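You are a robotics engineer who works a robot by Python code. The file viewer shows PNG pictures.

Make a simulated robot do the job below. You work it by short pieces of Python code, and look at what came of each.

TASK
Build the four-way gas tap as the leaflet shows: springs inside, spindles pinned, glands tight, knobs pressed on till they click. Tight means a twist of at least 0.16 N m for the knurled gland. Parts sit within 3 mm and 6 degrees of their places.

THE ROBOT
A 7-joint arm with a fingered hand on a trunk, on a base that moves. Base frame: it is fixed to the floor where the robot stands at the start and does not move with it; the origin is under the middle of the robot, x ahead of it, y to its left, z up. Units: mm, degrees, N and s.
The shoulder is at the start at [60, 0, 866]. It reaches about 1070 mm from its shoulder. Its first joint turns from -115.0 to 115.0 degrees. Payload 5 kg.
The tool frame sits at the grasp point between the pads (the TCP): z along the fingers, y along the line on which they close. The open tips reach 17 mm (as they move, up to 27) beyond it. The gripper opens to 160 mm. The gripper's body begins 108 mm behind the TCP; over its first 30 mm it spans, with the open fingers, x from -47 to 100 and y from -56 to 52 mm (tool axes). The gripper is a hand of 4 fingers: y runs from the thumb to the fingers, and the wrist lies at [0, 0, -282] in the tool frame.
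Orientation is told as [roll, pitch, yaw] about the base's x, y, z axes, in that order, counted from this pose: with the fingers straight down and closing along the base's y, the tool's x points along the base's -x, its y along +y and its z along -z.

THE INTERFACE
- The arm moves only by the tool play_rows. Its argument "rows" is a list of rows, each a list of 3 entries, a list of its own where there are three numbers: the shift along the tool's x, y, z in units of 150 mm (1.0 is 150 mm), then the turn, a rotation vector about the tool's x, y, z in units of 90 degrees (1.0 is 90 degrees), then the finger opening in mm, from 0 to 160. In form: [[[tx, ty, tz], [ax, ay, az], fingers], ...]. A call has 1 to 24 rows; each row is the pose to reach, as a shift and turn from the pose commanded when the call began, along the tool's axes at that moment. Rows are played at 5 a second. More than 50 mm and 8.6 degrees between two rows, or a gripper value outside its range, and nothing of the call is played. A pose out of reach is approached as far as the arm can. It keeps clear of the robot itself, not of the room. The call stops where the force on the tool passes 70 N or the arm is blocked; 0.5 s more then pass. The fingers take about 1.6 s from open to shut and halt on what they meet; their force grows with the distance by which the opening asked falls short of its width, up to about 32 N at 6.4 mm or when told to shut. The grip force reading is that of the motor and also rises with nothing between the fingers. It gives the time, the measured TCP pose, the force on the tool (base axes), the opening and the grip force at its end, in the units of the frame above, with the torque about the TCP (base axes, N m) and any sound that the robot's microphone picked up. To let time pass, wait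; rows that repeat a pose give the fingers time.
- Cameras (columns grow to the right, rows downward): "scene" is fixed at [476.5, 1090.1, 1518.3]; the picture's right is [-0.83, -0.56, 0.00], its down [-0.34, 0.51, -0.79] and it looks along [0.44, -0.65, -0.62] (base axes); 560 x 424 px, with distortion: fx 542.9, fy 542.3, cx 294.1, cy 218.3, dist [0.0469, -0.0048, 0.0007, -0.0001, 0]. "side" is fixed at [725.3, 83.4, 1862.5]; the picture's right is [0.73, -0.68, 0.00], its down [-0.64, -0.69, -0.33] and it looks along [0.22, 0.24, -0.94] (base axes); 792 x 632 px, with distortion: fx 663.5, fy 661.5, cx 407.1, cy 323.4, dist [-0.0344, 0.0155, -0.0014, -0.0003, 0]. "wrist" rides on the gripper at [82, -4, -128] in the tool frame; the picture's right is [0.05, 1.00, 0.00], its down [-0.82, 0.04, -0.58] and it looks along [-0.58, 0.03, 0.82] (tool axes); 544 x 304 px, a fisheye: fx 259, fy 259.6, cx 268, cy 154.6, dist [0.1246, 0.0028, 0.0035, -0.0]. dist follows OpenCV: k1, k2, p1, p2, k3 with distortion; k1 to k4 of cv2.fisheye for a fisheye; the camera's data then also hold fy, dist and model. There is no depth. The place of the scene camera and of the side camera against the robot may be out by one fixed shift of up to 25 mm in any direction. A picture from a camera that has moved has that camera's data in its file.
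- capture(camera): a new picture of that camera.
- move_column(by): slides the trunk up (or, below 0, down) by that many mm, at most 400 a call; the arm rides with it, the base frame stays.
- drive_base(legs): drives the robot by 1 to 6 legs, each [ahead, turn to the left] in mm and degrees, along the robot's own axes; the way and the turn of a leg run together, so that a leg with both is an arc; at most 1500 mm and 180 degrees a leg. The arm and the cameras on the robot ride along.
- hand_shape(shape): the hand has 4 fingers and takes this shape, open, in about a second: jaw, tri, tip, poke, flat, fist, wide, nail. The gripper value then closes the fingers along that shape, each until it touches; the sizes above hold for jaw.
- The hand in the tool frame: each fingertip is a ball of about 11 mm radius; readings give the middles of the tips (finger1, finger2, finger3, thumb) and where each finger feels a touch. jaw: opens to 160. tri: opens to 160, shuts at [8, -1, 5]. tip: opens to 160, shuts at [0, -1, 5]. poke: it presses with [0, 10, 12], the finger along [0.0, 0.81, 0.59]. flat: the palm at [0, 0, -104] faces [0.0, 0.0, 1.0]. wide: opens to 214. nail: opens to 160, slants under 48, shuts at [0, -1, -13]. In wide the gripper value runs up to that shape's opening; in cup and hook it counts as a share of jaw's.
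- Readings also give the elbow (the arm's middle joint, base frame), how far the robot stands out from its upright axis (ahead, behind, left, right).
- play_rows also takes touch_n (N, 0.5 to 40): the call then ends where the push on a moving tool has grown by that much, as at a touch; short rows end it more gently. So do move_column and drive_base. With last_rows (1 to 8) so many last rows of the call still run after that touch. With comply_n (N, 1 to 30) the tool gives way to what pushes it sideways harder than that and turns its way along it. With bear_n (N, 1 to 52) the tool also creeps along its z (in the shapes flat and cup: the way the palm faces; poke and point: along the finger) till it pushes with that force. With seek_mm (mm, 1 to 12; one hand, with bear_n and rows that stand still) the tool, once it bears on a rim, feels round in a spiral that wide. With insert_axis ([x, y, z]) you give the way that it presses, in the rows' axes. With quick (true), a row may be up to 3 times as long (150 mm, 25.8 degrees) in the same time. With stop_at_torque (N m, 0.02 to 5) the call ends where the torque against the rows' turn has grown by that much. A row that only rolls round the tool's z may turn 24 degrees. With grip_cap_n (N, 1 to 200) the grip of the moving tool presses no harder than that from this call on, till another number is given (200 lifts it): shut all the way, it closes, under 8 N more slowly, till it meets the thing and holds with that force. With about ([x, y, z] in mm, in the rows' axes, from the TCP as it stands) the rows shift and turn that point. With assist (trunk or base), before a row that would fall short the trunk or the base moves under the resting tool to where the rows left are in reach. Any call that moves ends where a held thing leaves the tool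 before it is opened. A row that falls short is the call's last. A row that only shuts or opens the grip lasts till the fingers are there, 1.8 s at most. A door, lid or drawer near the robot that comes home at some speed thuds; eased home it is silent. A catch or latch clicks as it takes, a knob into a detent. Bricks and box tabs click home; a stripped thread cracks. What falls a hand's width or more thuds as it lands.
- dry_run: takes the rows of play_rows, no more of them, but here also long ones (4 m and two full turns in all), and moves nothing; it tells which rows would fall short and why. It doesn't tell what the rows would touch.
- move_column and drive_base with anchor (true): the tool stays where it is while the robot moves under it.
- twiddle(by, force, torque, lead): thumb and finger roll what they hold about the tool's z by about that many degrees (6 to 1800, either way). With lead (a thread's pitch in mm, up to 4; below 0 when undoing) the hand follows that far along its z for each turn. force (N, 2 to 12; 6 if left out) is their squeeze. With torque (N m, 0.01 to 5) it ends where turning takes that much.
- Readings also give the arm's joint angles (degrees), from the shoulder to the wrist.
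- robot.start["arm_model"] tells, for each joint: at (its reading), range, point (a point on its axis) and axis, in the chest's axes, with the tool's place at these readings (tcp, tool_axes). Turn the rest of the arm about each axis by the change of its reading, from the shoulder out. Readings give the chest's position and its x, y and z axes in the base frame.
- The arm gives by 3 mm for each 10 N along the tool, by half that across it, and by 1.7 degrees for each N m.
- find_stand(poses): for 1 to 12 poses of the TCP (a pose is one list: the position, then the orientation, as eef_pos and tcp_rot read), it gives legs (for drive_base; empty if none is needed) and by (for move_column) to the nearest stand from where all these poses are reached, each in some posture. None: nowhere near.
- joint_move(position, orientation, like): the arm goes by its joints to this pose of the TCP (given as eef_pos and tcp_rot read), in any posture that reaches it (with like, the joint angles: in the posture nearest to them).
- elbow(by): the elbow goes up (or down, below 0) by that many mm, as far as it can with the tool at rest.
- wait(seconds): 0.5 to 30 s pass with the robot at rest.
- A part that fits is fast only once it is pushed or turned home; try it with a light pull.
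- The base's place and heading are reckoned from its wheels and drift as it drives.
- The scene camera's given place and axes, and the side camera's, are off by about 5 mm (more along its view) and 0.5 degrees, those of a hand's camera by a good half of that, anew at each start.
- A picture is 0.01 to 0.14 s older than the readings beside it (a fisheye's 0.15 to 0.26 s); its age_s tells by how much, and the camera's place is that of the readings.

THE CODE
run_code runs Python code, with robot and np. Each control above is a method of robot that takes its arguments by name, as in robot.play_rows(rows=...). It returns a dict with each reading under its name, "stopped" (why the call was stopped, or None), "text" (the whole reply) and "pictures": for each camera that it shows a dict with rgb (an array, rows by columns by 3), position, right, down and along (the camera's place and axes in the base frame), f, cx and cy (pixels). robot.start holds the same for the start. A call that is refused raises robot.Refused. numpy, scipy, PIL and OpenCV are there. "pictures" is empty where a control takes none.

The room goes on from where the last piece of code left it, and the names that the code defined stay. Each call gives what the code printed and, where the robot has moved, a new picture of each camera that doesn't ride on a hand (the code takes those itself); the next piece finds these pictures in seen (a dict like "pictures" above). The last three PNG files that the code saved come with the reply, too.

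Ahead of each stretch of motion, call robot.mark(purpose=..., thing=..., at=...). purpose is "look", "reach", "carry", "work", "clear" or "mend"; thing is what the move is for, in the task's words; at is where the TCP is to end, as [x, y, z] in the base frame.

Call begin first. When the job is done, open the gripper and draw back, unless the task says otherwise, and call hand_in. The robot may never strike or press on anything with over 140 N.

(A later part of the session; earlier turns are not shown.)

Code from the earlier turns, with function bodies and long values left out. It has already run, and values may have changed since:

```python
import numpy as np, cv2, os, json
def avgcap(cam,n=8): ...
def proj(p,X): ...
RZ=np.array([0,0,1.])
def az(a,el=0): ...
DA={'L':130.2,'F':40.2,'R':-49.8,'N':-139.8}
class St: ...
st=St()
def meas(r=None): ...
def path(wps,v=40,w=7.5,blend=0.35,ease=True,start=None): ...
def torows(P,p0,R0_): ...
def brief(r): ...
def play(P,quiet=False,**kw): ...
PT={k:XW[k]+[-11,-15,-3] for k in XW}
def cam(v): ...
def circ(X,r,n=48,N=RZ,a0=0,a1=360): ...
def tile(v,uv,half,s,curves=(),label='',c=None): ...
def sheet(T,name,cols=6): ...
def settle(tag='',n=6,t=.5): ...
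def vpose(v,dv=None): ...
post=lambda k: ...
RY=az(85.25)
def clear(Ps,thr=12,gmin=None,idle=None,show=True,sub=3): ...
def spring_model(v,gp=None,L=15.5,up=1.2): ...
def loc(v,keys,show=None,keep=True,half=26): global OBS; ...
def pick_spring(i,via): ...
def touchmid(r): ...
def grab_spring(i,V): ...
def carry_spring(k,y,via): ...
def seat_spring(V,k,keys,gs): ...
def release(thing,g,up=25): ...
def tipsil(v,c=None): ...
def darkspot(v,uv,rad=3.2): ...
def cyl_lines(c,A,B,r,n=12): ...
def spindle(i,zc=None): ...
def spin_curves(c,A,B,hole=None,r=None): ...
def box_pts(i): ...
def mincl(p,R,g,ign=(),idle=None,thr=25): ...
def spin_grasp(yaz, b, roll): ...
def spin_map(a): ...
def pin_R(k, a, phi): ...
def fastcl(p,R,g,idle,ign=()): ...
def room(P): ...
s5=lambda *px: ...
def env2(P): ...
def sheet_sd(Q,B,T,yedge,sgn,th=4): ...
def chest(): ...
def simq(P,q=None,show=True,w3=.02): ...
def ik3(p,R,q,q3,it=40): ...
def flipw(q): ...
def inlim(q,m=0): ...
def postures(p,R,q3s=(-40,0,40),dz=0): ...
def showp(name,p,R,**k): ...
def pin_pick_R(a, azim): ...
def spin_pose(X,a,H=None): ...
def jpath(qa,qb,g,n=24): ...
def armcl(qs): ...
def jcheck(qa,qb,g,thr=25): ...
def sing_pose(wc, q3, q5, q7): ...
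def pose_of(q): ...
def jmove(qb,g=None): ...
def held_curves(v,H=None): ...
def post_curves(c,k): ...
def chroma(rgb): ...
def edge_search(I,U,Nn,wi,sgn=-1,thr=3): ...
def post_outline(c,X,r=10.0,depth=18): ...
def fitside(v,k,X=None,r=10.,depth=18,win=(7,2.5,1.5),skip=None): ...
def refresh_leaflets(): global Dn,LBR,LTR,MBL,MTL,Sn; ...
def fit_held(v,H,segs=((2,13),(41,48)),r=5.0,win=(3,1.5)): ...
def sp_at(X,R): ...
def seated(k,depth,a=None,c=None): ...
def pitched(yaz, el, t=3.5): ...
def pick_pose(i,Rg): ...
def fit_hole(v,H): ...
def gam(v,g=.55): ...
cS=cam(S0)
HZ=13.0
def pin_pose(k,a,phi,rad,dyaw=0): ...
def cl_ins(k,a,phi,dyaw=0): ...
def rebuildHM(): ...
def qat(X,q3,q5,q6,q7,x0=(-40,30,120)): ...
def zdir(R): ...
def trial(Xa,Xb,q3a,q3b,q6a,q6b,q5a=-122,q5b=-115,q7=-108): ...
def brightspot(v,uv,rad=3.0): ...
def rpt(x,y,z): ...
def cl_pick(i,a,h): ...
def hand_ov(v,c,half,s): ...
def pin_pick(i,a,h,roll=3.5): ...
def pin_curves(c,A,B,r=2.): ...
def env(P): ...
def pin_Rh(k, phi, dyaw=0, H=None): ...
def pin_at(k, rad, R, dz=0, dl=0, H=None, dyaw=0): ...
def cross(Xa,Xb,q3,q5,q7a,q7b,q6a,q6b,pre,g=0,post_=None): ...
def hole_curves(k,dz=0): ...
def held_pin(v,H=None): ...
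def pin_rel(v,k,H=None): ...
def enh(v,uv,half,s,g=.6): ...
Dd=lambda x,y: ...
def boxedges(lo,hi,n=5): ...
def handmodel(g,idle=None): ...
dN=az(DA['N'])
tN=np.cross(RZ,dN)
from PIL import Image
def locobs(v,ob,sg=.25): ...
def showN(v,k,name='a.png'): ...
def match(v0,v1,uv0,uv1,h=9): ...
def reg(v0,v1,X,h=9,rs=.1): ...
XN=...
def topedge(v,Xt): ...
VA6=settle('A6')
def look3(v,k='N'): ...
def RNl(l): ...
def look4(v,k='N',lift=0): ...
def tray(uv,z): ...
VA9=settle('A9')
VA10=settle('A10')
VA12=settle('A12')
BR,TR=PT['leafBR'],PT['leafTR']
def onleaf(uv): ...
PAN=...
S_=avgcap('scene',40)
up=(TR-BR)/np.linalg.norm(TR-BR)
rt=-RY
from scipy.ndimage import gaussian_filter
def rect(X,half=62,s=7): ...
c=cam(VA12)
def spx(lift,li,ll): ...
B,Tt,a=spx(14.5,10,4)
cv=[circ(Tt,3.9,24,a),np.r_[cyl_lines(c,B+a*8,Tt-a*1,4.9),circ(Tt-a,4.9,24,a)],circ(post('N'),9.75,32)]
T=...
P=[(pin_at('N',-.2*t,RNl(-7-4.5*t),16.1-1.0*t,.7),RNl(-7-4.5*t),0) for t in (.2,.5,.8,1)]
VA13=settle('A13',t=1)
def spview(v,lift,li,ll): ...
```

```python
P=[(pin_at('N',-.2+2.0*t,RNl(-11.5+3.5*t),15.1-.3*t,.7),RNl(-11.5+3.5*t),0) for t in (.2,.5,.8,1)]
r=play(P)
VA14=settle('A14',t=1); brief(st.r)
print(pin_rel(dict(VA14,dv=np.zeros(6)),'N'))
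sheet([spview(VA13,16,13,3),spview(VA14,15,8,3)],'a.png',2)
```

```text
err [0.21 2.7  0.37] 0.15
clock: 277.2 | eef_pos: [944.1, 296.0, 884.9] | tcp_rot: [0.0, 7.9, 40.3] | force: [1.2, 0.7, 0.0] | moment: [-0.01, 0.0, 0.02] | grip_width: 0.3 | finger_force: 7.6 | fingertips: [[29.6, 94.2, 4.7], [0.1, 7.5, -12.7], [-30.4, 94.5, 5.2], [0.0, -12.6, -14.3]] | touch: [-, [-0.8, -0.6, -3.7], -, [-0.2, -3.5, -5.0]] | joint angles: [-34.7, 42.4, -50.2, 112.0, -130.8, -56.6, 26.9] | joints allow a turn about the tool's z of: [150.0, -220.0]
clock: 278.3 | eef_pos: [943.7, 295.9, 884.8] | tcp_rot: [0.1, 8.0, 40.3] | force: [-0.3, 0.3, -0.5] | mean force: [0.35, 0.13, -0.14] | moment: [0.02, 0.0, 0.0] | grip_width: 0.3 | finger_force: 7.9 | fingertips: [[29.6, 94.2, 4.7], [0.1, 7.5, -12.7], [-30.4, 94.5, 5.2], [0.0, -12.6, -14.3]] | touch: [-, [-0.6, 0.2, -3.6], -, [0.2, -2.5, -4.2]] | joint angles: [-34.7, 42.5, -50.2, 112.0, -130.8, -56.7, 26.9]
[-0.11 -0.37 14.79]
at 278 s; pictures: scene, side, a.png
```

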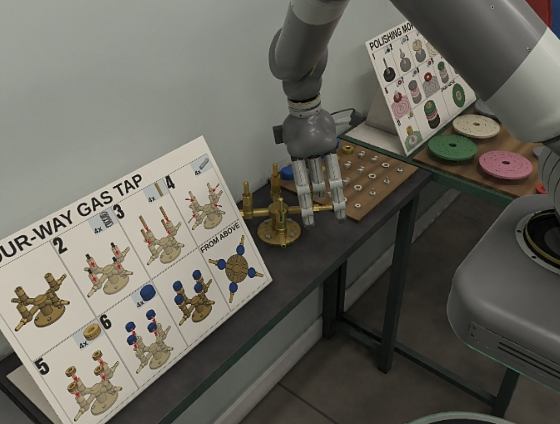

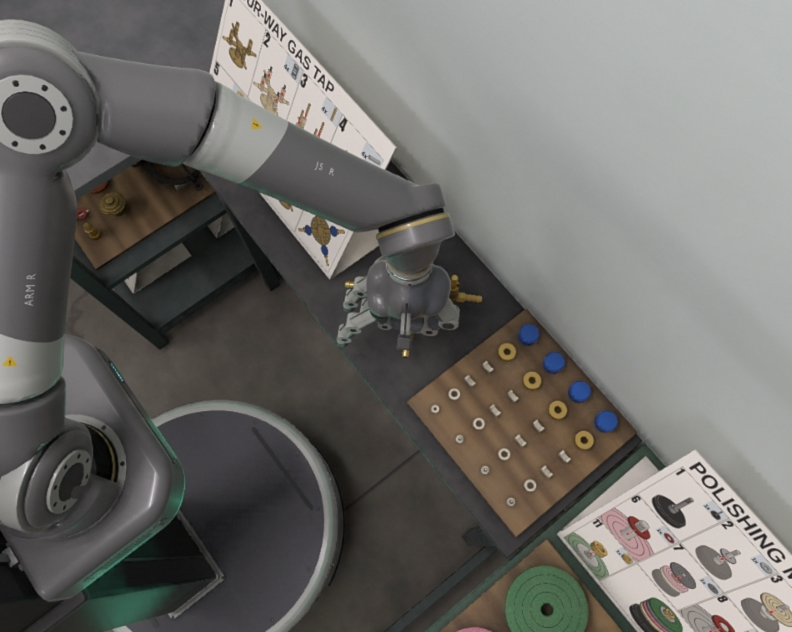

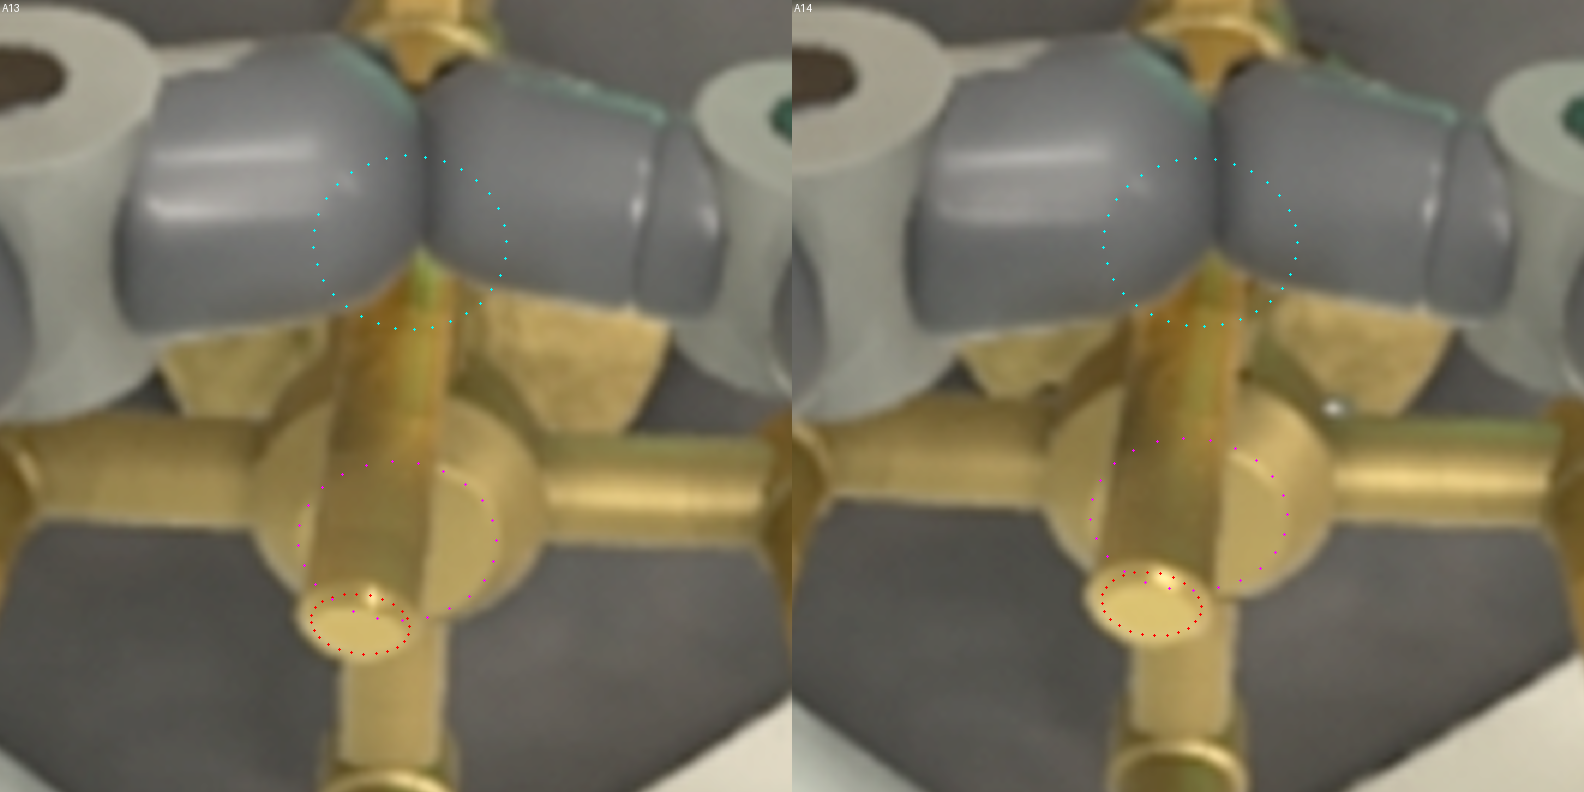

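```python
W=[(pin_at('N',2.0,RNl(-4),13.5,.7),RNl(-4),0),(pin_at('N',1.7,RNl(1),10.3,.6),RNl(1),0)]
r=play(path(W,v=2,w=2.5,blend=.2),touch_n=5)
VA15=settle('A15',t=.6,n=10); brief(st.r)
reg(VA9,VA15,XN); print(pin_rel(VA15,'N'))
if not r['stopped']:
    P=[(pin_at('N',1.7+.3*t,RNl(1+12*t),10.3,.6),RNl(1+12*t),0) for t in (.1,.3,.5,.7,.9,1)]
    r=play(P,touch_n=5)
    VA16=settle('A16',t=.6,n=10); brief(st.r)
    reg(VA6,VA16,XN); print(pin_rel(VA16,'N'))
    def spv2(v,lift):
        c=cam(v); cv=[]
        for li in (-4,0,4):
            B,Tt,a=spx(lift,li,1e-3); cv.append(circ(Tt,3.9,24,a))
        return tile(gam(v,.8),proj(c,post('N')+[0,0,25])[0],40,10,cv+[circ(post('N'),9.75,32)],v['tag'])
    sheet([spv2(v,pin_rel(v,'N')[2]-.5) for v in (VA15,VA16)],'a.png',2)
```

```text
err [-0.81  2.71 -0.29] 0.24
clock: 279.8 | eef_pos: [943.4, 296.4, 877.2] | tcp_rot: [0.0, -1.1, 40.4] | force: [-0.8, 0.2, 0.0] | moment: [0.01, -0.02, -0.02] | grip_width: 0.3 | finger_force: 7.9 | fingertips: [[29.6, 94.2, 4.7], [0.1, 7.5, -12.7], [-30.4, 94.5, 5.2], [0.0, -12.6, -14.3]] | touch: [-, [-1.1, -0.1, -5.2], -, [0.4, -3.5, -4.5]] | joint angles: [-28.9, 37.7, -46.0, 117.2, -124.7, -49.1, 14.0] | joints allow a turn about the tool's z of: [160.0, -210.0]
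clock: 280.4 | eef_pos: [943.3, 296.6, 877.2] | tcp_rot: [-0.1, -1.0, 40.3] | force: [-1.7, -0.3, 0.5] | mean force: [-0.78, -0.55, 0.05] | moment: [-0.02, -0.03, -0.03] | grip_width: 0.3 | finger_force: 8.4 | fingertips: [[29.6, 94.2, 4.7], [0.1, 7.5, -12.7], [-30.4, 94.5, 5.2], [0.0, -12.6, -14.3]] | touch: [-, [-1.0, -0.4, -3.7], -, [-0.3, -2.4, -4.8]] | joint angles: [-28.9, 37.8, -46.0, 117.2, -124.7, -49.1, 14.1]
A15 11 dv [-0.35 -1.03  0.99  0.21 -0.01 -0.2 ] rms 0.13936403046224002
[ 1.87 -0.44 11.1 ]
err [-0.04  1.47  0.14] 0.21
clock: 282.0 | eef_pos: [944.8, 295.7, 874.4] | tcp_rot: [-0.2, -13.0, 40.3] | force: [-0.7, -0.8, -1.4] | moment: [-0.02, 0.02, 0.01] | grip_width: 0.3 | finger_force: 7.6 | fingertips: [[29.6, 94.2, 4.7], [0.1, 7.5, -12.7], [-30.4, 94.5, 5.2], [0.0, -12.6, -14.3]] | touch: [-, [-1.2, 0.1, -3.1], -, [-0.4, -2.9, -4.1]] | joint angles: [-17.7, 32.5, -38.0, 123.0, -112.0, -43.3, -6.3] | joints allow a turn about the tool's z of: [180.0, -200.0]
clock: 282.6 | eef_pos: [944.9, 295.7, 874.5] | tcp_rot: [-0.2, -12.9, 40.3] | force: [-1.2, -0.9, -0.1] | mean force: [-1.37, -0.78, -0.83] | moment: [-0.04, 0.03, -0.02] | grip_width: 0.3 | finger_force: 7.5 | fingertips: [[29.6, 94.2, 4.7], [0.1, 7.5, -12.7], [-30.4, 94.5, 5.2], [0.0, -12.6, -14.3]] | touch: [-, [-1.2, 0.0, -4.4], -, [-1.0, -3.2, -4.5]] | joint angles: [-17.8, 32.6, -38.0, 123.0, -112.1, -43.3, -6.2]
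A16 10 dv [-0.7   0.16 -0.62  0.08  0.01 -0.07] rms 0.31799445160853335
[ 2.06 -0.2  10.57]
at 283 s; pictures: scene, side, a.png
```

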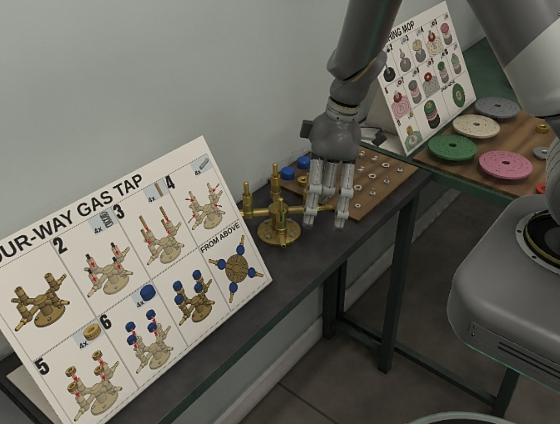

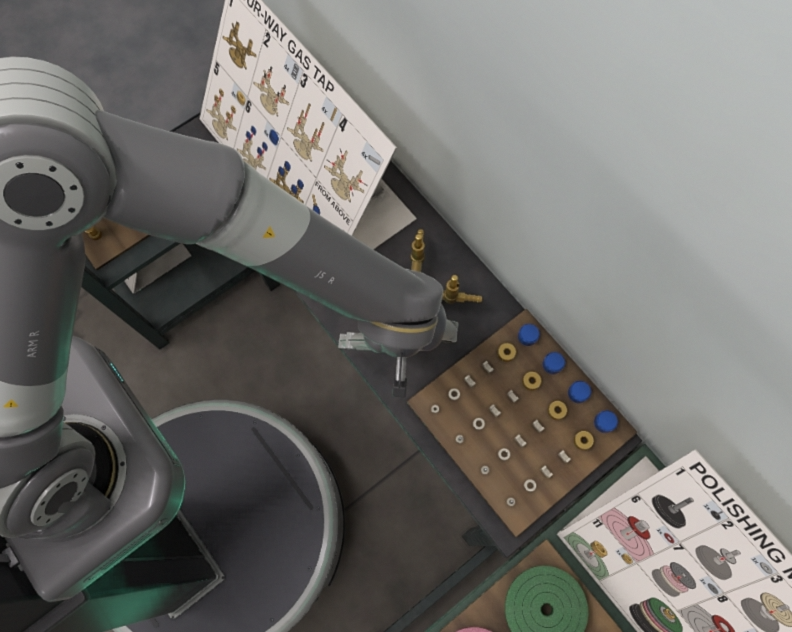

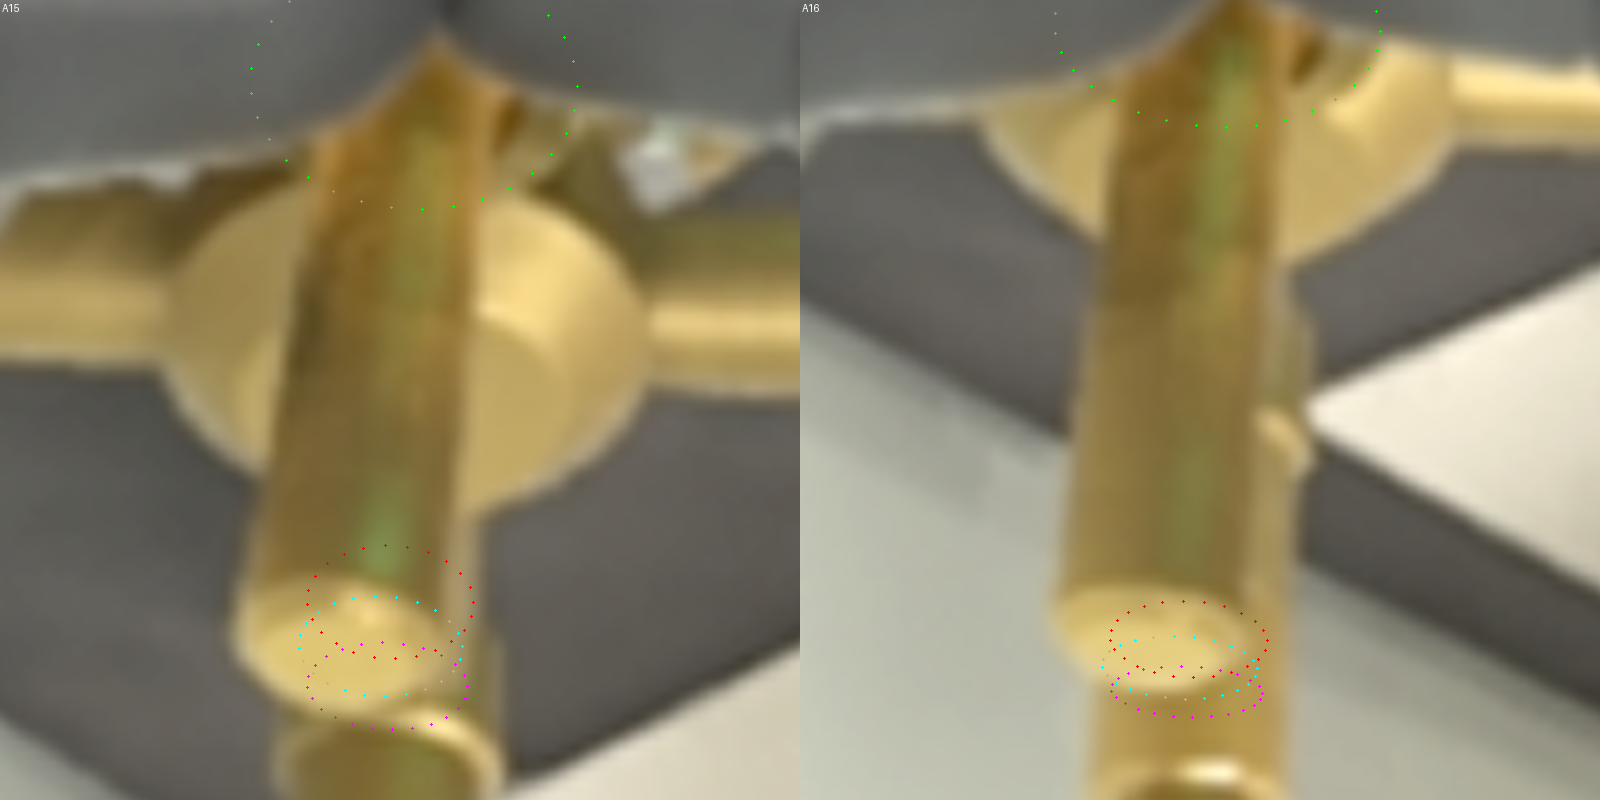

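```python
R3=RNl(6)
robot.mark(purpose='work',thing='pin 1 into the near spindle',at=[float(x) for x in pin_at('N',1.3,R3,0,.5)])
W=[(pin_at('N',1.6,RNl(8),3,.6),RNl(8),0),(pin_at('N',0.0,R3,-.3,.6),R3,0)]
r=play(path(W,v=2.5,w=2.5,blend=.2))
VA17=settle('A17',t=.5,n=10); brief(st.r)
reg(VA10,VA17,XN); print(pin_rel(VA17,'N'))
sheet(look4(VA10,lift=0)+look4(VA17,lift=0),'a.png',3)
```

```text
err [-0.1  -0.34  1.58] 0.52
clock: 283.9 | eef_pos: [945.7, 294.7, 867.1] | tcp_rot: [0.2, -6.2, 40.6] | force: [-4.1, -2.2, 2.3] | moment: [0.03, -0.04, -0.02] | grip_width: 0.3 | finger_force: 7.8 | fingertips: [[29.6, 94.2, 4.7], [0.1, 7.5, -12.7], [-30.4, 94.5, 5.2], [-0.5, -10.6, -13.6]] | touch: [-, [-1.1, -0.1, -3.2], -, [-1.3, -2.6, -5.2]] | joint angles: [-23.5, 36.3, -41.7, 119.6, -119.1, -45.4, 4.4] | joints allow a turn about the tool's z of: [170.0, -200.0]
clock: 284.4 | eef_pos: [945.7, 294.7, 867.1] | tcp_rot: [0.1, -6.2, 40.6] | force: [-3.4, -2.9, 1.2] | mean force: [-3.56, -3.01, 1.57] | moment: [0.06, -0.05, 0.0] | grip_width: 0.3 | finger_force: 8.1 | fingertips: [[29.6, 94.2, 4.7], [0.1, 7.5, -12.7], [-30.4, 94.5, 5.2], [0.1, -12.0, -13.9]] | touch: [-, [-1.2, 0.2, -5.1], -, [-2.3, -4.1, -4.5]] | joint angles: [-23.5, 36.3, -41.7, 119.6, -119.0, -45.4, 4.4]
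A17 10 dv [-1.8  -0.04  0.04  0.1   0.01 -0.19] rms 0.16481420109444914
[ 1.79 -0.14  1.34]
at 284 s; pictures: scene, side, a.png
```

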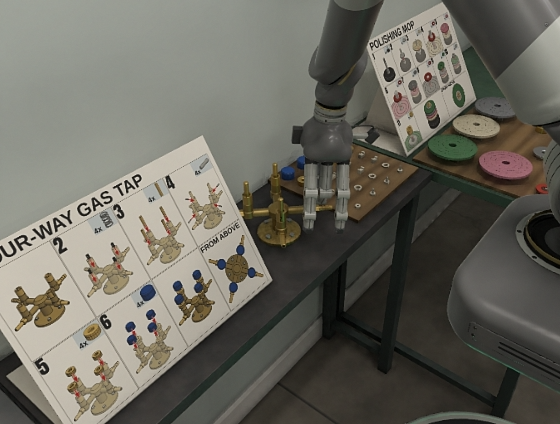

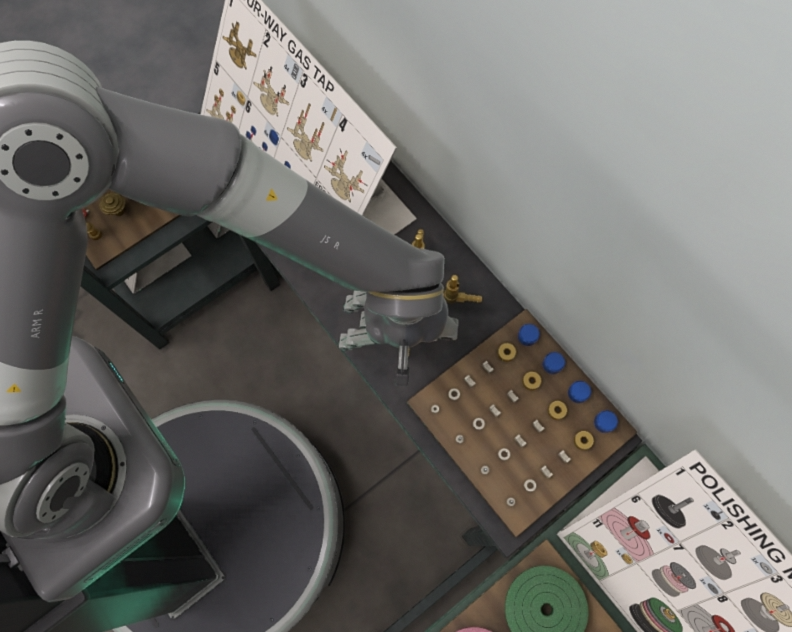

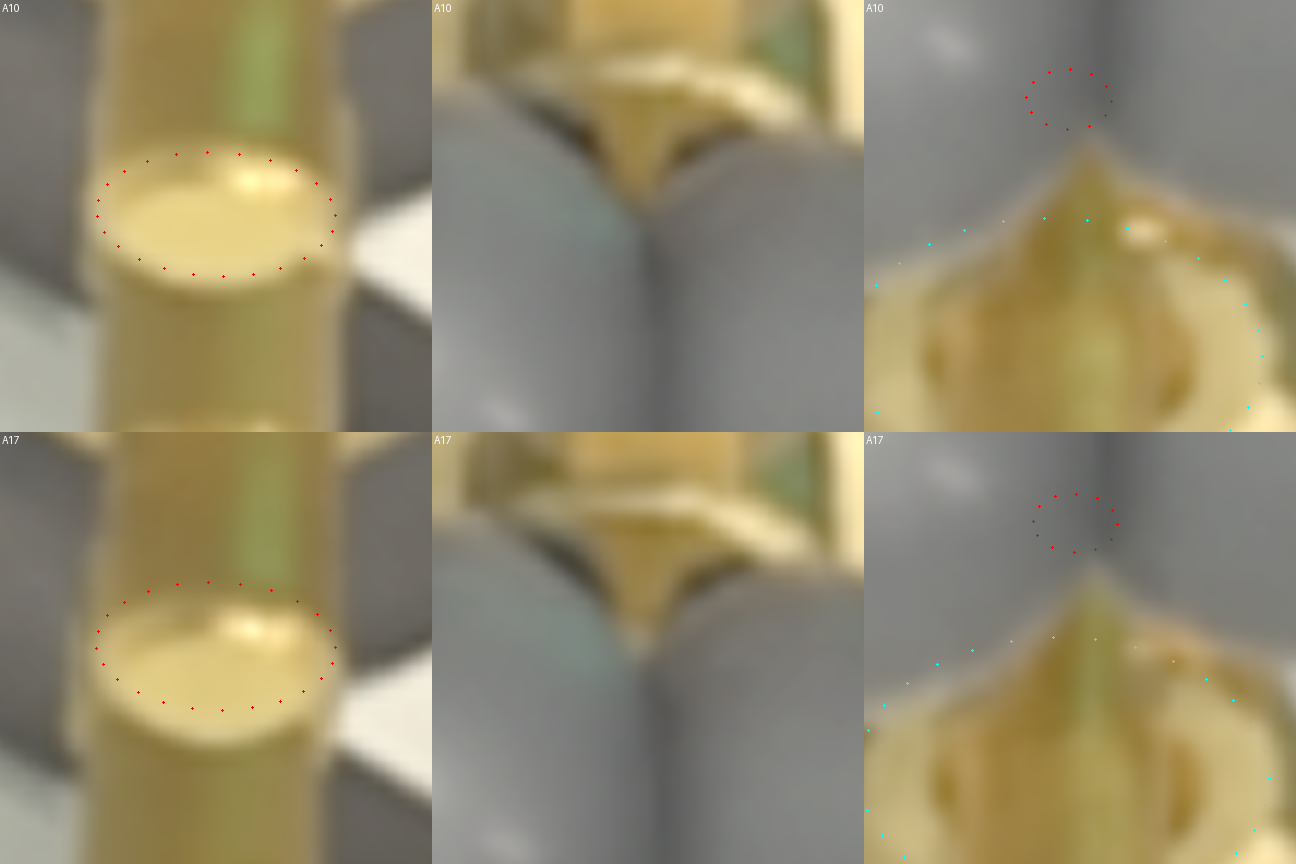

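```python
p1=pin_at('N',.5,R3,-1.0,.6)
r=play([(pin_at('N',.3,R3,-.8,.6),R3,0),(p1,R3,0),(p1,R3,0),(p1,R3,12),(p1,R3,12)])
VA18=settle('A18',t=.5,n=14); brief(st.r)
reg(VA17,VA18,XN); print(pin_rel(VA18,'N'))
c=cam(VA18); H0=post('N')-[0,0,HZ]
u=proj(c,H0+dN*10)[0]
sheet([tile(gam(VA18,.7),u,36,11,pin_curves(c,H0+dN*1.7,H0+dN*18.7)+[post_curves(c,'N')]),tile(gam(VA18,.7),u,36,11,[])],'a.png',2)
```

```text
err [ 0.38  1.18 -0.12] 0.48
clock: 286.7 | eef_pos: [945.8, 295.9, 864.7] | tcp_rot: [0.1, -6.2, 40.6] | force: [0.3, -0.5, 0.2] | mean force: [-1.22, -0.71, 0.43] | moment: [0.0, 0.03, -0.03] | grip_width: 12.6 | finger_force: 0.0 | fingertips: [[29.7, 124.4, -14.0], [-0.3, 15.6, -11.7], [-30.4, 121.0, -11.7], [-0.5, -19.3, -13.4]] | joint angles: [-23.5, 36.4, -41.5, 119.7, -118.9, -45.2, 4.3] | joints allow a turn about the tool's z of: [170.0, -200.0]
clock: 287.2 | eef_pos: [945.7, 295.9, 864.7] | tcp_rot: [0.1, -6.2, 40.6] | force: [0.1, 0.5, -0.7] | mean force: [0.02, -0.3, -0.05] | moment: [-0.02, 0.02, -0.01] | grip_width: 12.5 | finger_force: 0.1 | fingertips: [[30.3, 125.1, -14.8], [-0.3, 15.6, -11.7], [-30.2, 119.9, -11.4], [-0.5, -19.3, -13.4]] | joint angles: [-23.5, 36.4, -41.5, 119.7, -118.9, -45.2, 4.3]
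A18 10 dv [-0.84 -0.32  0.59  0.07  0.07 -0.09] rms 0.47429866743271065
[ 0.59 -0.97 -0.38]
at 287 s; pictures: scene, side, a.png
```

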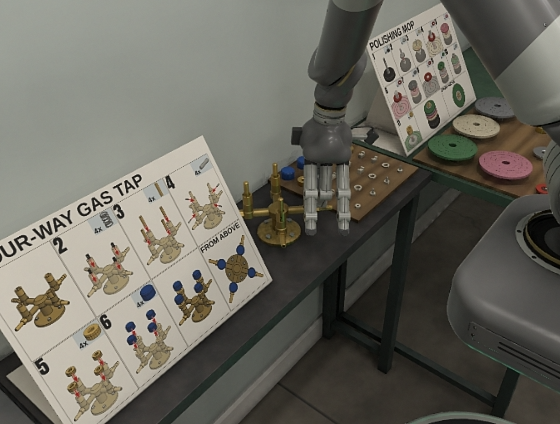

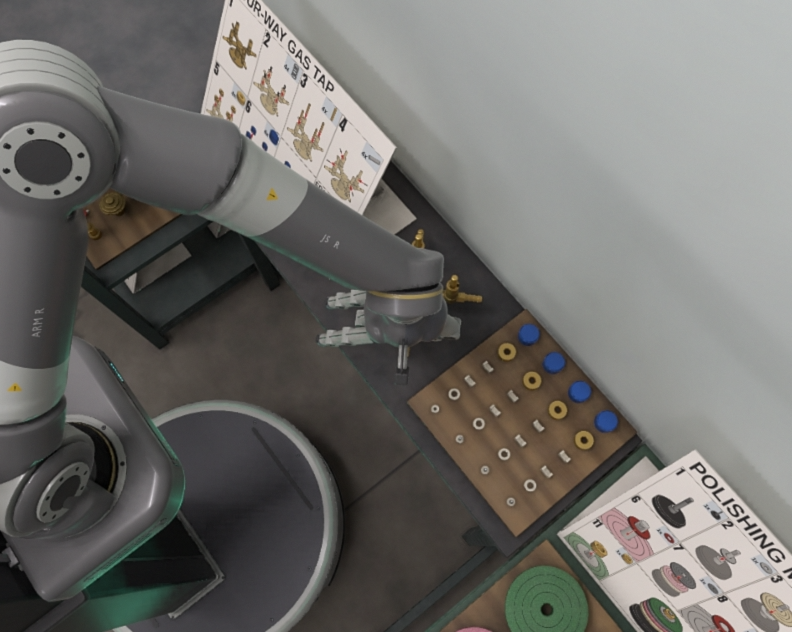

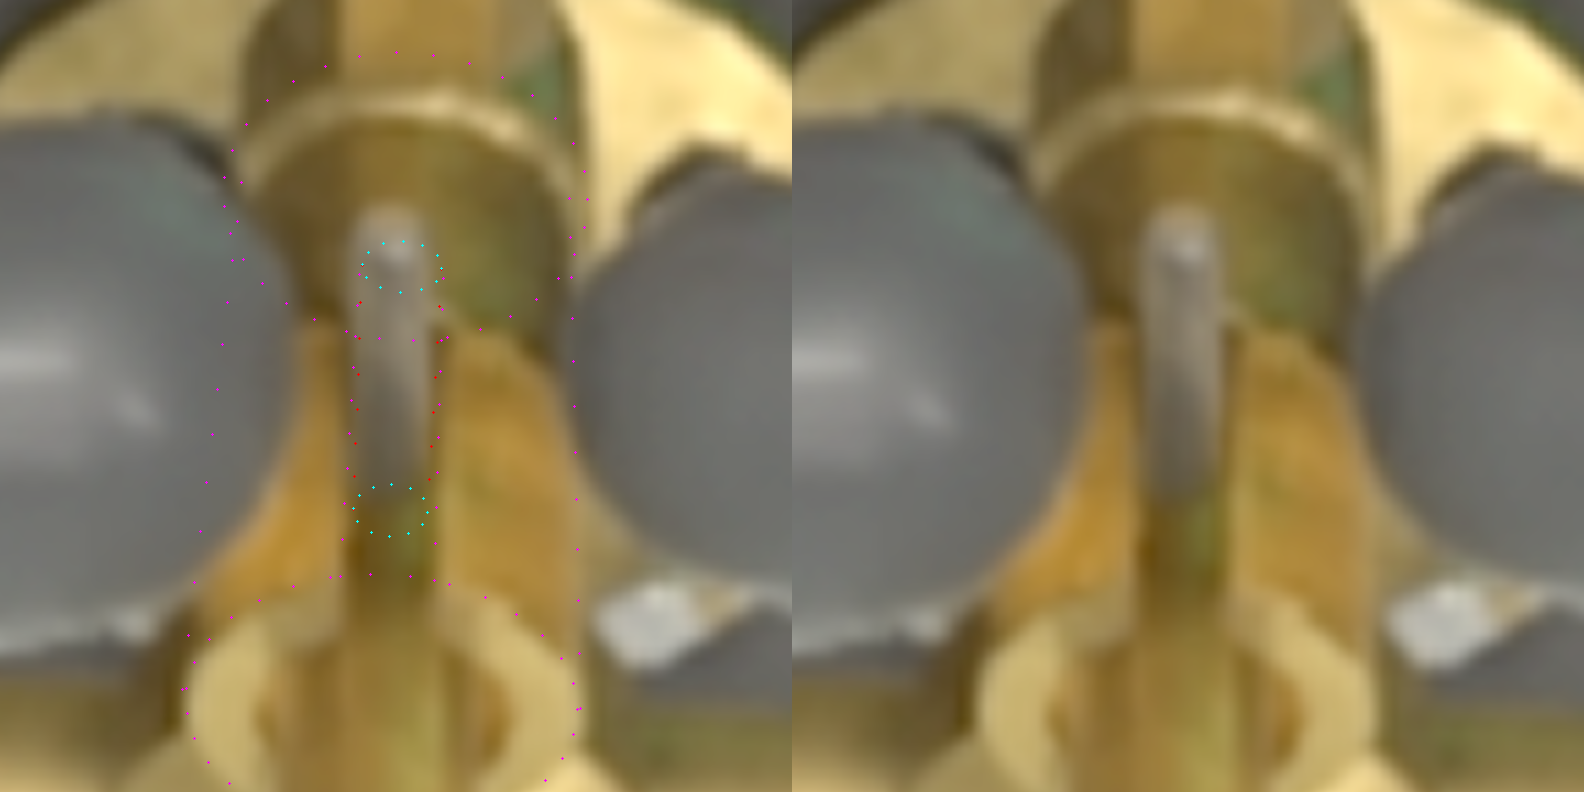

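```python
BC=np.array([0,9.5,-13.2])
def ball_at(k,rad,R,dz=0,dl=0,B=None):
    B=BC if B is None else B; d=az(DA[k]); return post(k)-[0,0,HZ-dz]+d*rad+np.cross(RZ,d)*dl-R@B
pb=ball_at('N',35,R3,-2.,.7)
robot.mark(purpose='reach',thing='pin 1, to press it home',at=[float(x) for x in pb])
P=path([(st.p+dN*15,R3,12),(pb+dN*1.5+[0,0,3],R3,4),(pb,R3,0)],v=7,blend=.25)
r=play(P,grip_cap_n=15)
VA19=settle('A19',t=.5,n=14); brief(st.r); S_=avgcap('scene',30)
reg(VA10,VA19,XN); p,R=vpose(VA19)
e=p+R@BC-H0; print('ball',e@dN,e@tN,e[2])
c=cam(VA19); u=proj(c,H0+dN*14)[0]
cv=pin_curves(c,H0+dN*1.7,H0+dN*18.7)+[post_curves(c,'N')]
sheet([tile(gam(VA19,.7),u,36,11,cv),tile(gam(S_,.7),proj(cS,H0+dN*12)[0],22,18,[np.array([H0+dN*t for t in(10,15,20)]),circ(post('N'),9.75,16)],c=cS)],'a.png',2)
```

```text
err [-0.14  1.22  0.16] 0.48
clock: 288.9 | eef_pos: [938.7, 276.5, 856.0] | tcp_rot: [0.1, -6.2, 40.6] | force: [-0.1, 0.1, 0.1] | moment: [-0.05, -0.01, 0.0] | grip_width: 0.1 | finger_force: 11.2 | fingertips: [[30.3, 125.1, -14.8], [0.2, 8.2, -10.9], [-30.3, 123.9, -14.6], [-0.2, -11.0, -13.0]] | joint angles: [-20.4, 37.5, -40.8, 119.7, -117.6, -44.7, 0.4] | joints allow a turn about the tool's z of: [170.0, -200.0]
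clock: 289.4 | eef_pos: [938.7, 276.7, 856.1] | tcp_rot: [0.1, -6.2, 40.6] | force: [0.0, -0.9, -0.7] | mean force: [0.18, -0.28, 0.31] | moment: [-0.01, -0.03, 0.06] | grip_width: 0.1 | finger_force: 15.0 | fingertips: [[29.3, 115.1, -6.8], [-0.3, 6.2, -11.6], [-30.3, 114.4, -6.3], [0.2, -11.1, -15.3]] | joint angles: [-20.4, 37.5, -40.8, 119.7, -117.6, -44.7, 0.4]
A19 6 dv [-0.6  -0.64 -0.85 -0.01 -0.06 -0.16] rms 0.0953014826357874
ball 34.94442851440851 -0.5063126198824851 -2.0906825817204435
at 289 s; pictures: scene, side, a.png
```

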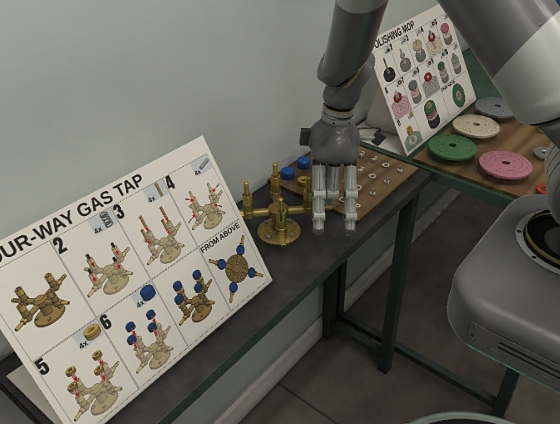

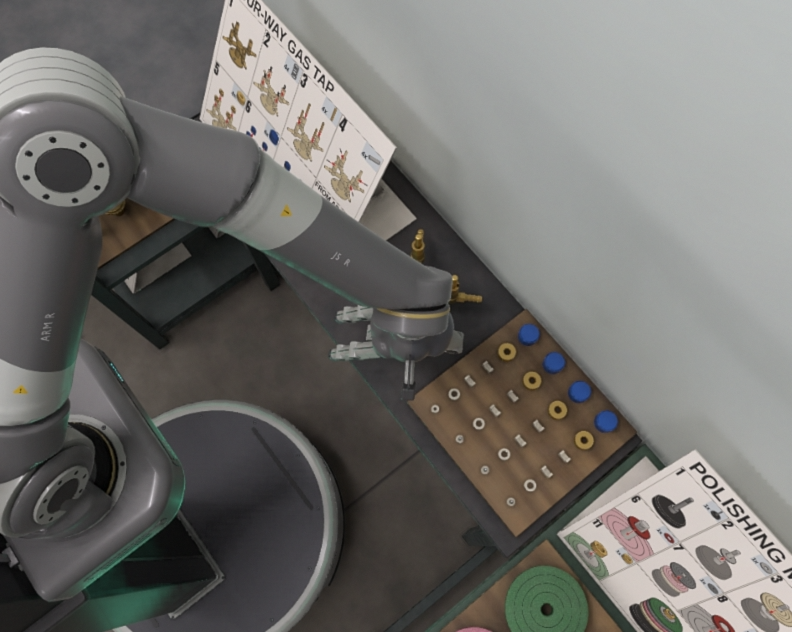

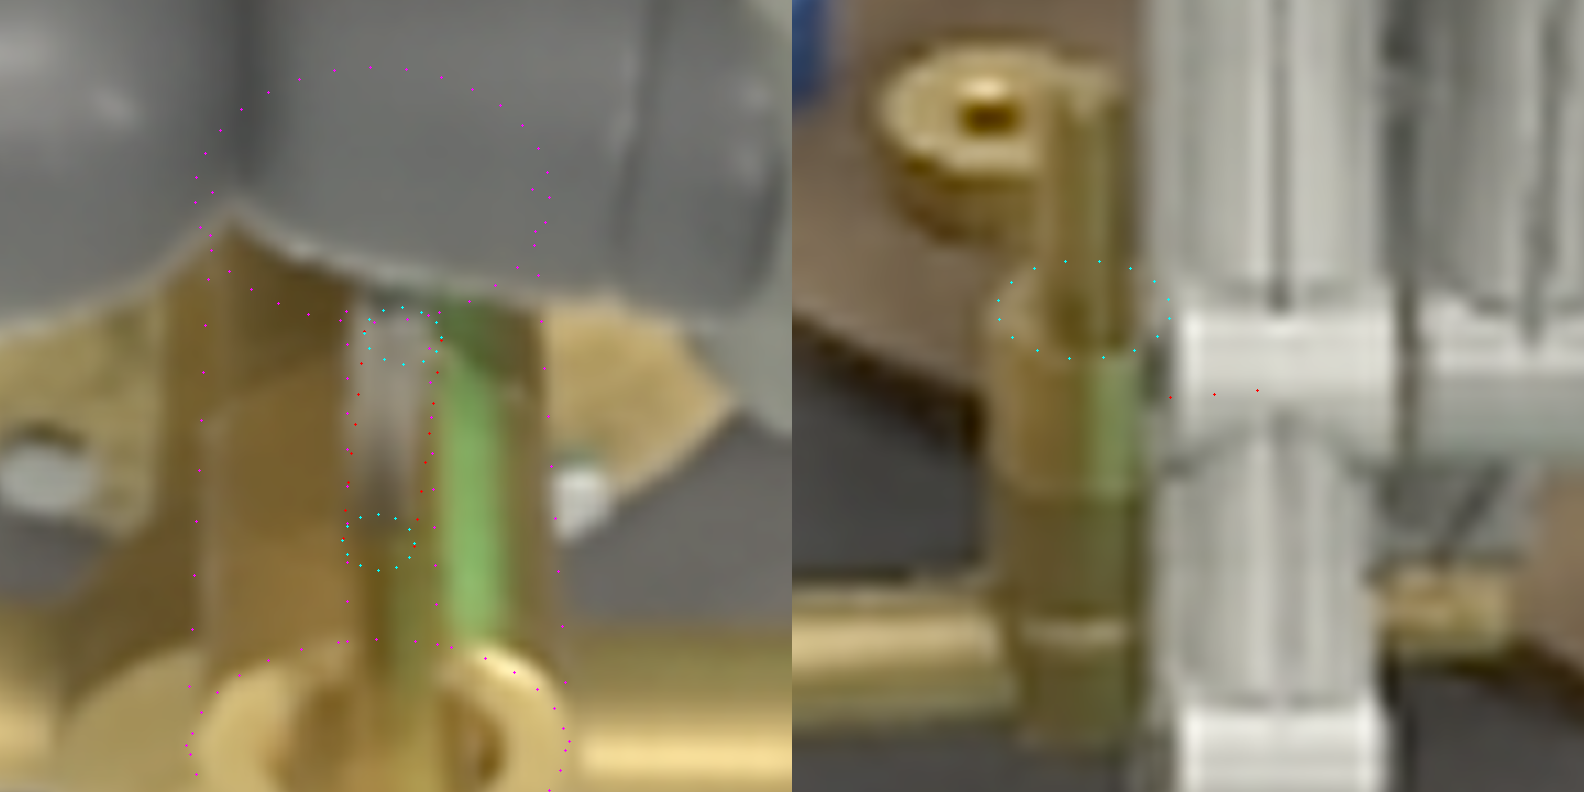

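```python
robot.mark(purpose='work',thing='pin 1, pressing it home',at=[float(x) for x in ball_at('N',21,R3,0,.7)])
def dzp(rad): return float(np.interp(rad,[27,32,35],[.6,-.7,-2]))
LOG=[]
for seg in ([34,32.5,31,29.5,28.5],[27.3,26,25],[23.8,22.5,21.5],[20.3,19,18],[16.8,15.5,14.5]):
    P=[(ball_at('N',x,R3,dzp(x),.9),R3,0) for x in seg]
    r=robot.play_rows(rows=torows(P,st.p,st.R),touch_n=25); st.r=r; st.p=P[-1][0]
    pm,Rm=meas(r); e=pm+Rm@BC-H0; F=np.array(r['force'])
    print(seg[-1],'ball',np.round([e@dN,e@tN,e[2]],1),'F',np.round([F@dN,F@tN,F[2]],1),r.get('touch'),r['stopped'],[l for l in r['text'].split('\n') if 'sound' in l or 'click' in l or 'hear' in l])
    if r['stopped'] or F@dN>20: break
VA20=settle('A20',t=.5,n=14); brief(st.r)
reg(VA10,VA20,XN); p,R=vpose(VA20); e=p+R@BC-H0; print('ball',e@dN,e@tN,e[2])
c=cam(VA20); u=proj(c,H0+dN*10)[0]
cv=pin_curves(c,H0-dN*4,H0+dN*13)+[post_curves(c,'N')]
sheet([tile(gam(VA20,.7),u,36,11,cv),tile(gam(VA20,.7),u,36,11,[])],'a.png',2)
```

```text
28.5 ball [29.1  0.7 -0.2] F [1.9 0.4 0.1] None None []
25 ball [27.2  0.2 -0. ] F [ 6.7 -0.   0.4] None None []
21.5 ball [26.7  0.   0.1] F [11.9  0.7  0.7] None None []
18 ball [25.6 -0.7  1.5] F [18.6  1.2 -0.1] None None []
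14.5 ball [24.8  1.9  0.5] F [25.2  1.8  0.5] None None []
clock: 295.4 | eef_pos: [947.7, 281.0, 858.3] | tcp_rot: [0.2, -6.3, 40.7] | force: [-17.2, -18.0, 0.9] | mean force: [-17.44, -17.75, 0.11] | moment: [0.16, -0.15, 0.22] | grip_width: 0.1 | finger_force: 14.9 | fingertips: [[30.5, 94.8, 4.8], [-0.3, 5.7, -13.4], [-30.0, 105.6, 0.3], [0.2, -11.1, -15.3]] | joint angles: [-21.1, 37.9, -40.8, 118.3, -118.0, -45.6, 2.5]
A20 7 dv [-0.97  0.15 -0.02 -0.02 -0.02 -0.16] rms 3.189464667994151
ball 25.808399568310687 1.2680652344089913 0.8281812856488386
at 296 s; pictures: scene, side, a.png
```

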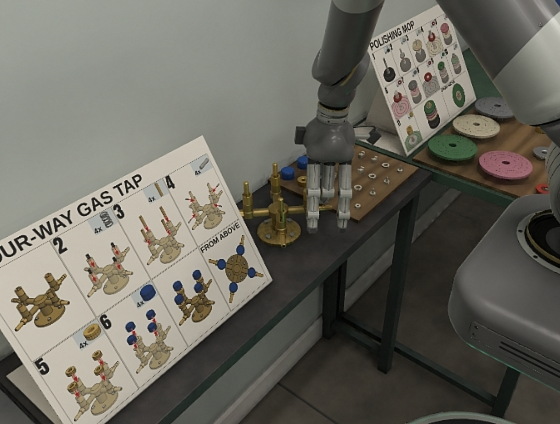

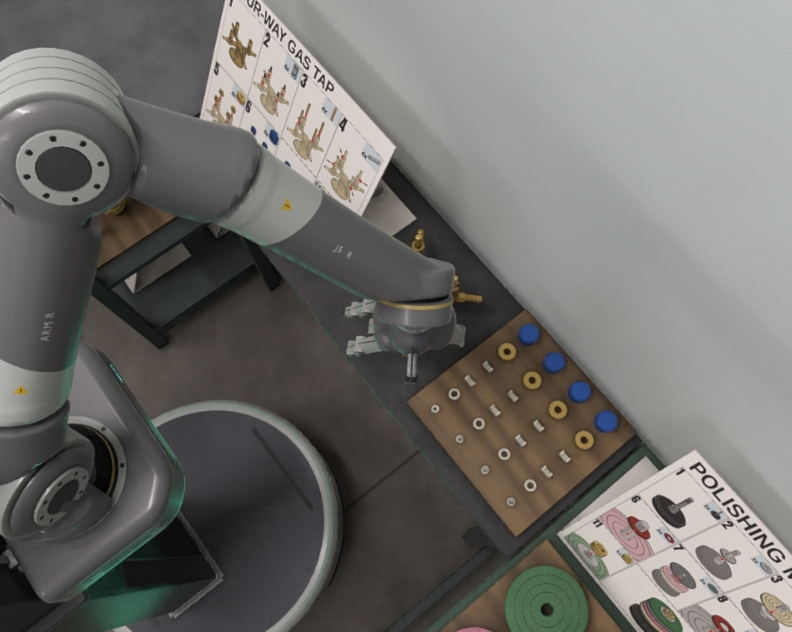

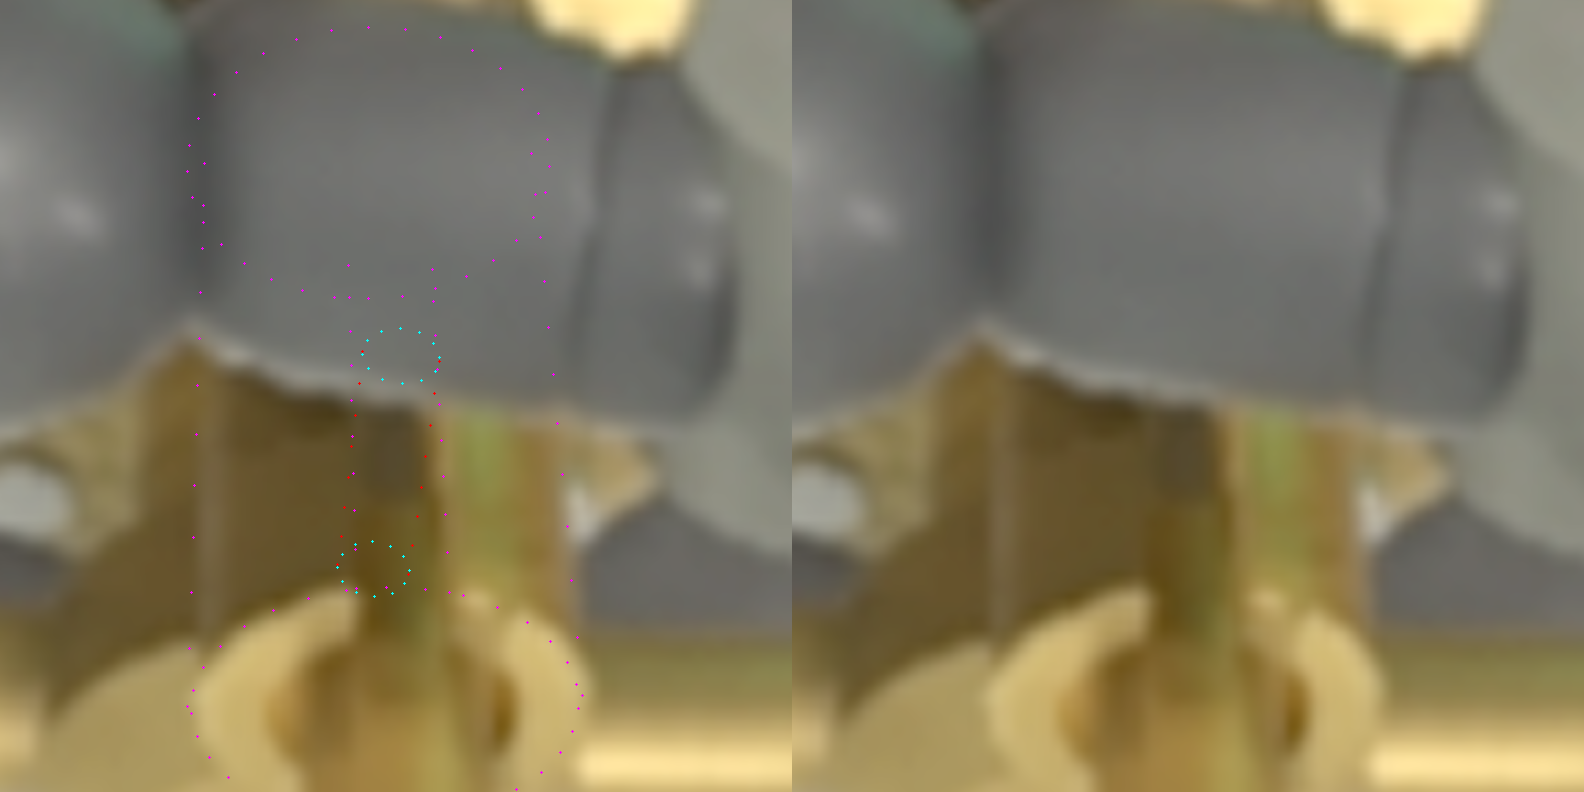

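```python
def push_log(k,R,segs,dz,dl,B=None,fmax=45):
    d=az(DA[k]); t=np.cross(RZ,d); H=post(k)-[0,0,HZ]; B=BC if B is None else B
    for seg in segs:
        P=[(ball_at(k,x,R,dz,dl,B),R,st.g) for x in seg]
        r=robot.play_rows(rows=torows(P,st.p,st.R)); st.r=r; st.p=P[-1][0]
        pm,Rm=meas(r); e=pm+Rm@B-H; F=np.array(r['force'])
        print(seg[-1],'ball',np.round([e@d,e@t,e[2]],1),'F',np.round([F@d,F@t,F[2]],1),r.get('touch'),r['fingertips'][1],r['stopped'],[l for l in r['text'].split('\n') if 'sound' in l or 'click' in l or 'hear' in l])
        if r['stopped'] or F@d>fmax: break
push_log('N',R3,([13.3,12,11],[9.8,8.5,7.5],[6.3,5,4]),.6,1.2,fmax=38)
VA21=settle('A21',t=.5,n=14); brief(st.r)
XN2=[post(k) for k in 'LRF']+[post(k)+[0,0,30] for k in 'LRF']+[PT['gl1'],PT['knob1'],PT['bc3'],post('N')+dN*50-[0,0,45.3]]
reg(VA19,VA20,XN2); reg(VA20,VA21,XN2)
for v in (VA20,VA21):
    p,R=vpose(v); e=p+R@BC-H0; print('ball',e@dN,e@tN,e[2])
c=cam(VA21); u=proj(c,H0+dN*10)[0]
cv=pin_curves(c,H0-dN*4,H0+dN*13)+[post_curves(c,'N')]
sheet([tile(gam(VA21,.7),u,36,11,cv),tile(gam(VA21,.7),u,36,11,[])],'a.png',2)
```

```text
11 ball [24.4  2.3  0.6] F [31.6  2.1 -0.7] None [-0.3, 5.7, -13.4] None []
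7.5 ball [25.   1.9  0.5] F [37.9  0.9  0.9] [None, [-5.2, 5.4, -9.8], None, None] [-0.3, 5.7, -13.4] None []
4 ball [24.7  1.7  0.5] F [47.7  2.4  0.1] [None, [-5.6, 7.3, -10.3], None, None] [-0.3, 5.7, -13.4] None []
clock: 299.0 | eef_pos: [947.5, 281.5, 858.7] | tcp_rot: [0.3, -6.4, 40.9] | force: [-35.0, -32.0, 2.5] | mean force: [-34.67, -32.26, 1.69] | moment: [0.33, -0.34, 0.49] | grip_width: 0.1 | finger_force: 15.2 | fingertips: [[30.5, 94.8, 4.8], [-0.3, 5.7, -13.4], [-30.0, 105.6, 0.3], [0.2, -11.1, -15.3]] | touch: [-, [-4.5, 7.4, -10.5], -, -] | joint angles: [-21.2, 38.1, -40.7, 118.0, -118.1, -45.8, 2.8]
A20 6 dv [-1.11 -0.05  0.46  0.01  0.15 -0.1 ] rms 2.055777064554341
A21 9 dv [-0.22  0.14  0.37  0.02 -0.02 -0.2 ] rms 0.2889475495112465
ball 26.027292286155934 1.3671284025311363 1.3358708470084366
ball 24.965715244170386 1.2657802786472385 1.3100667042183431
at 299 s; pictures: scene, side, a.png
```

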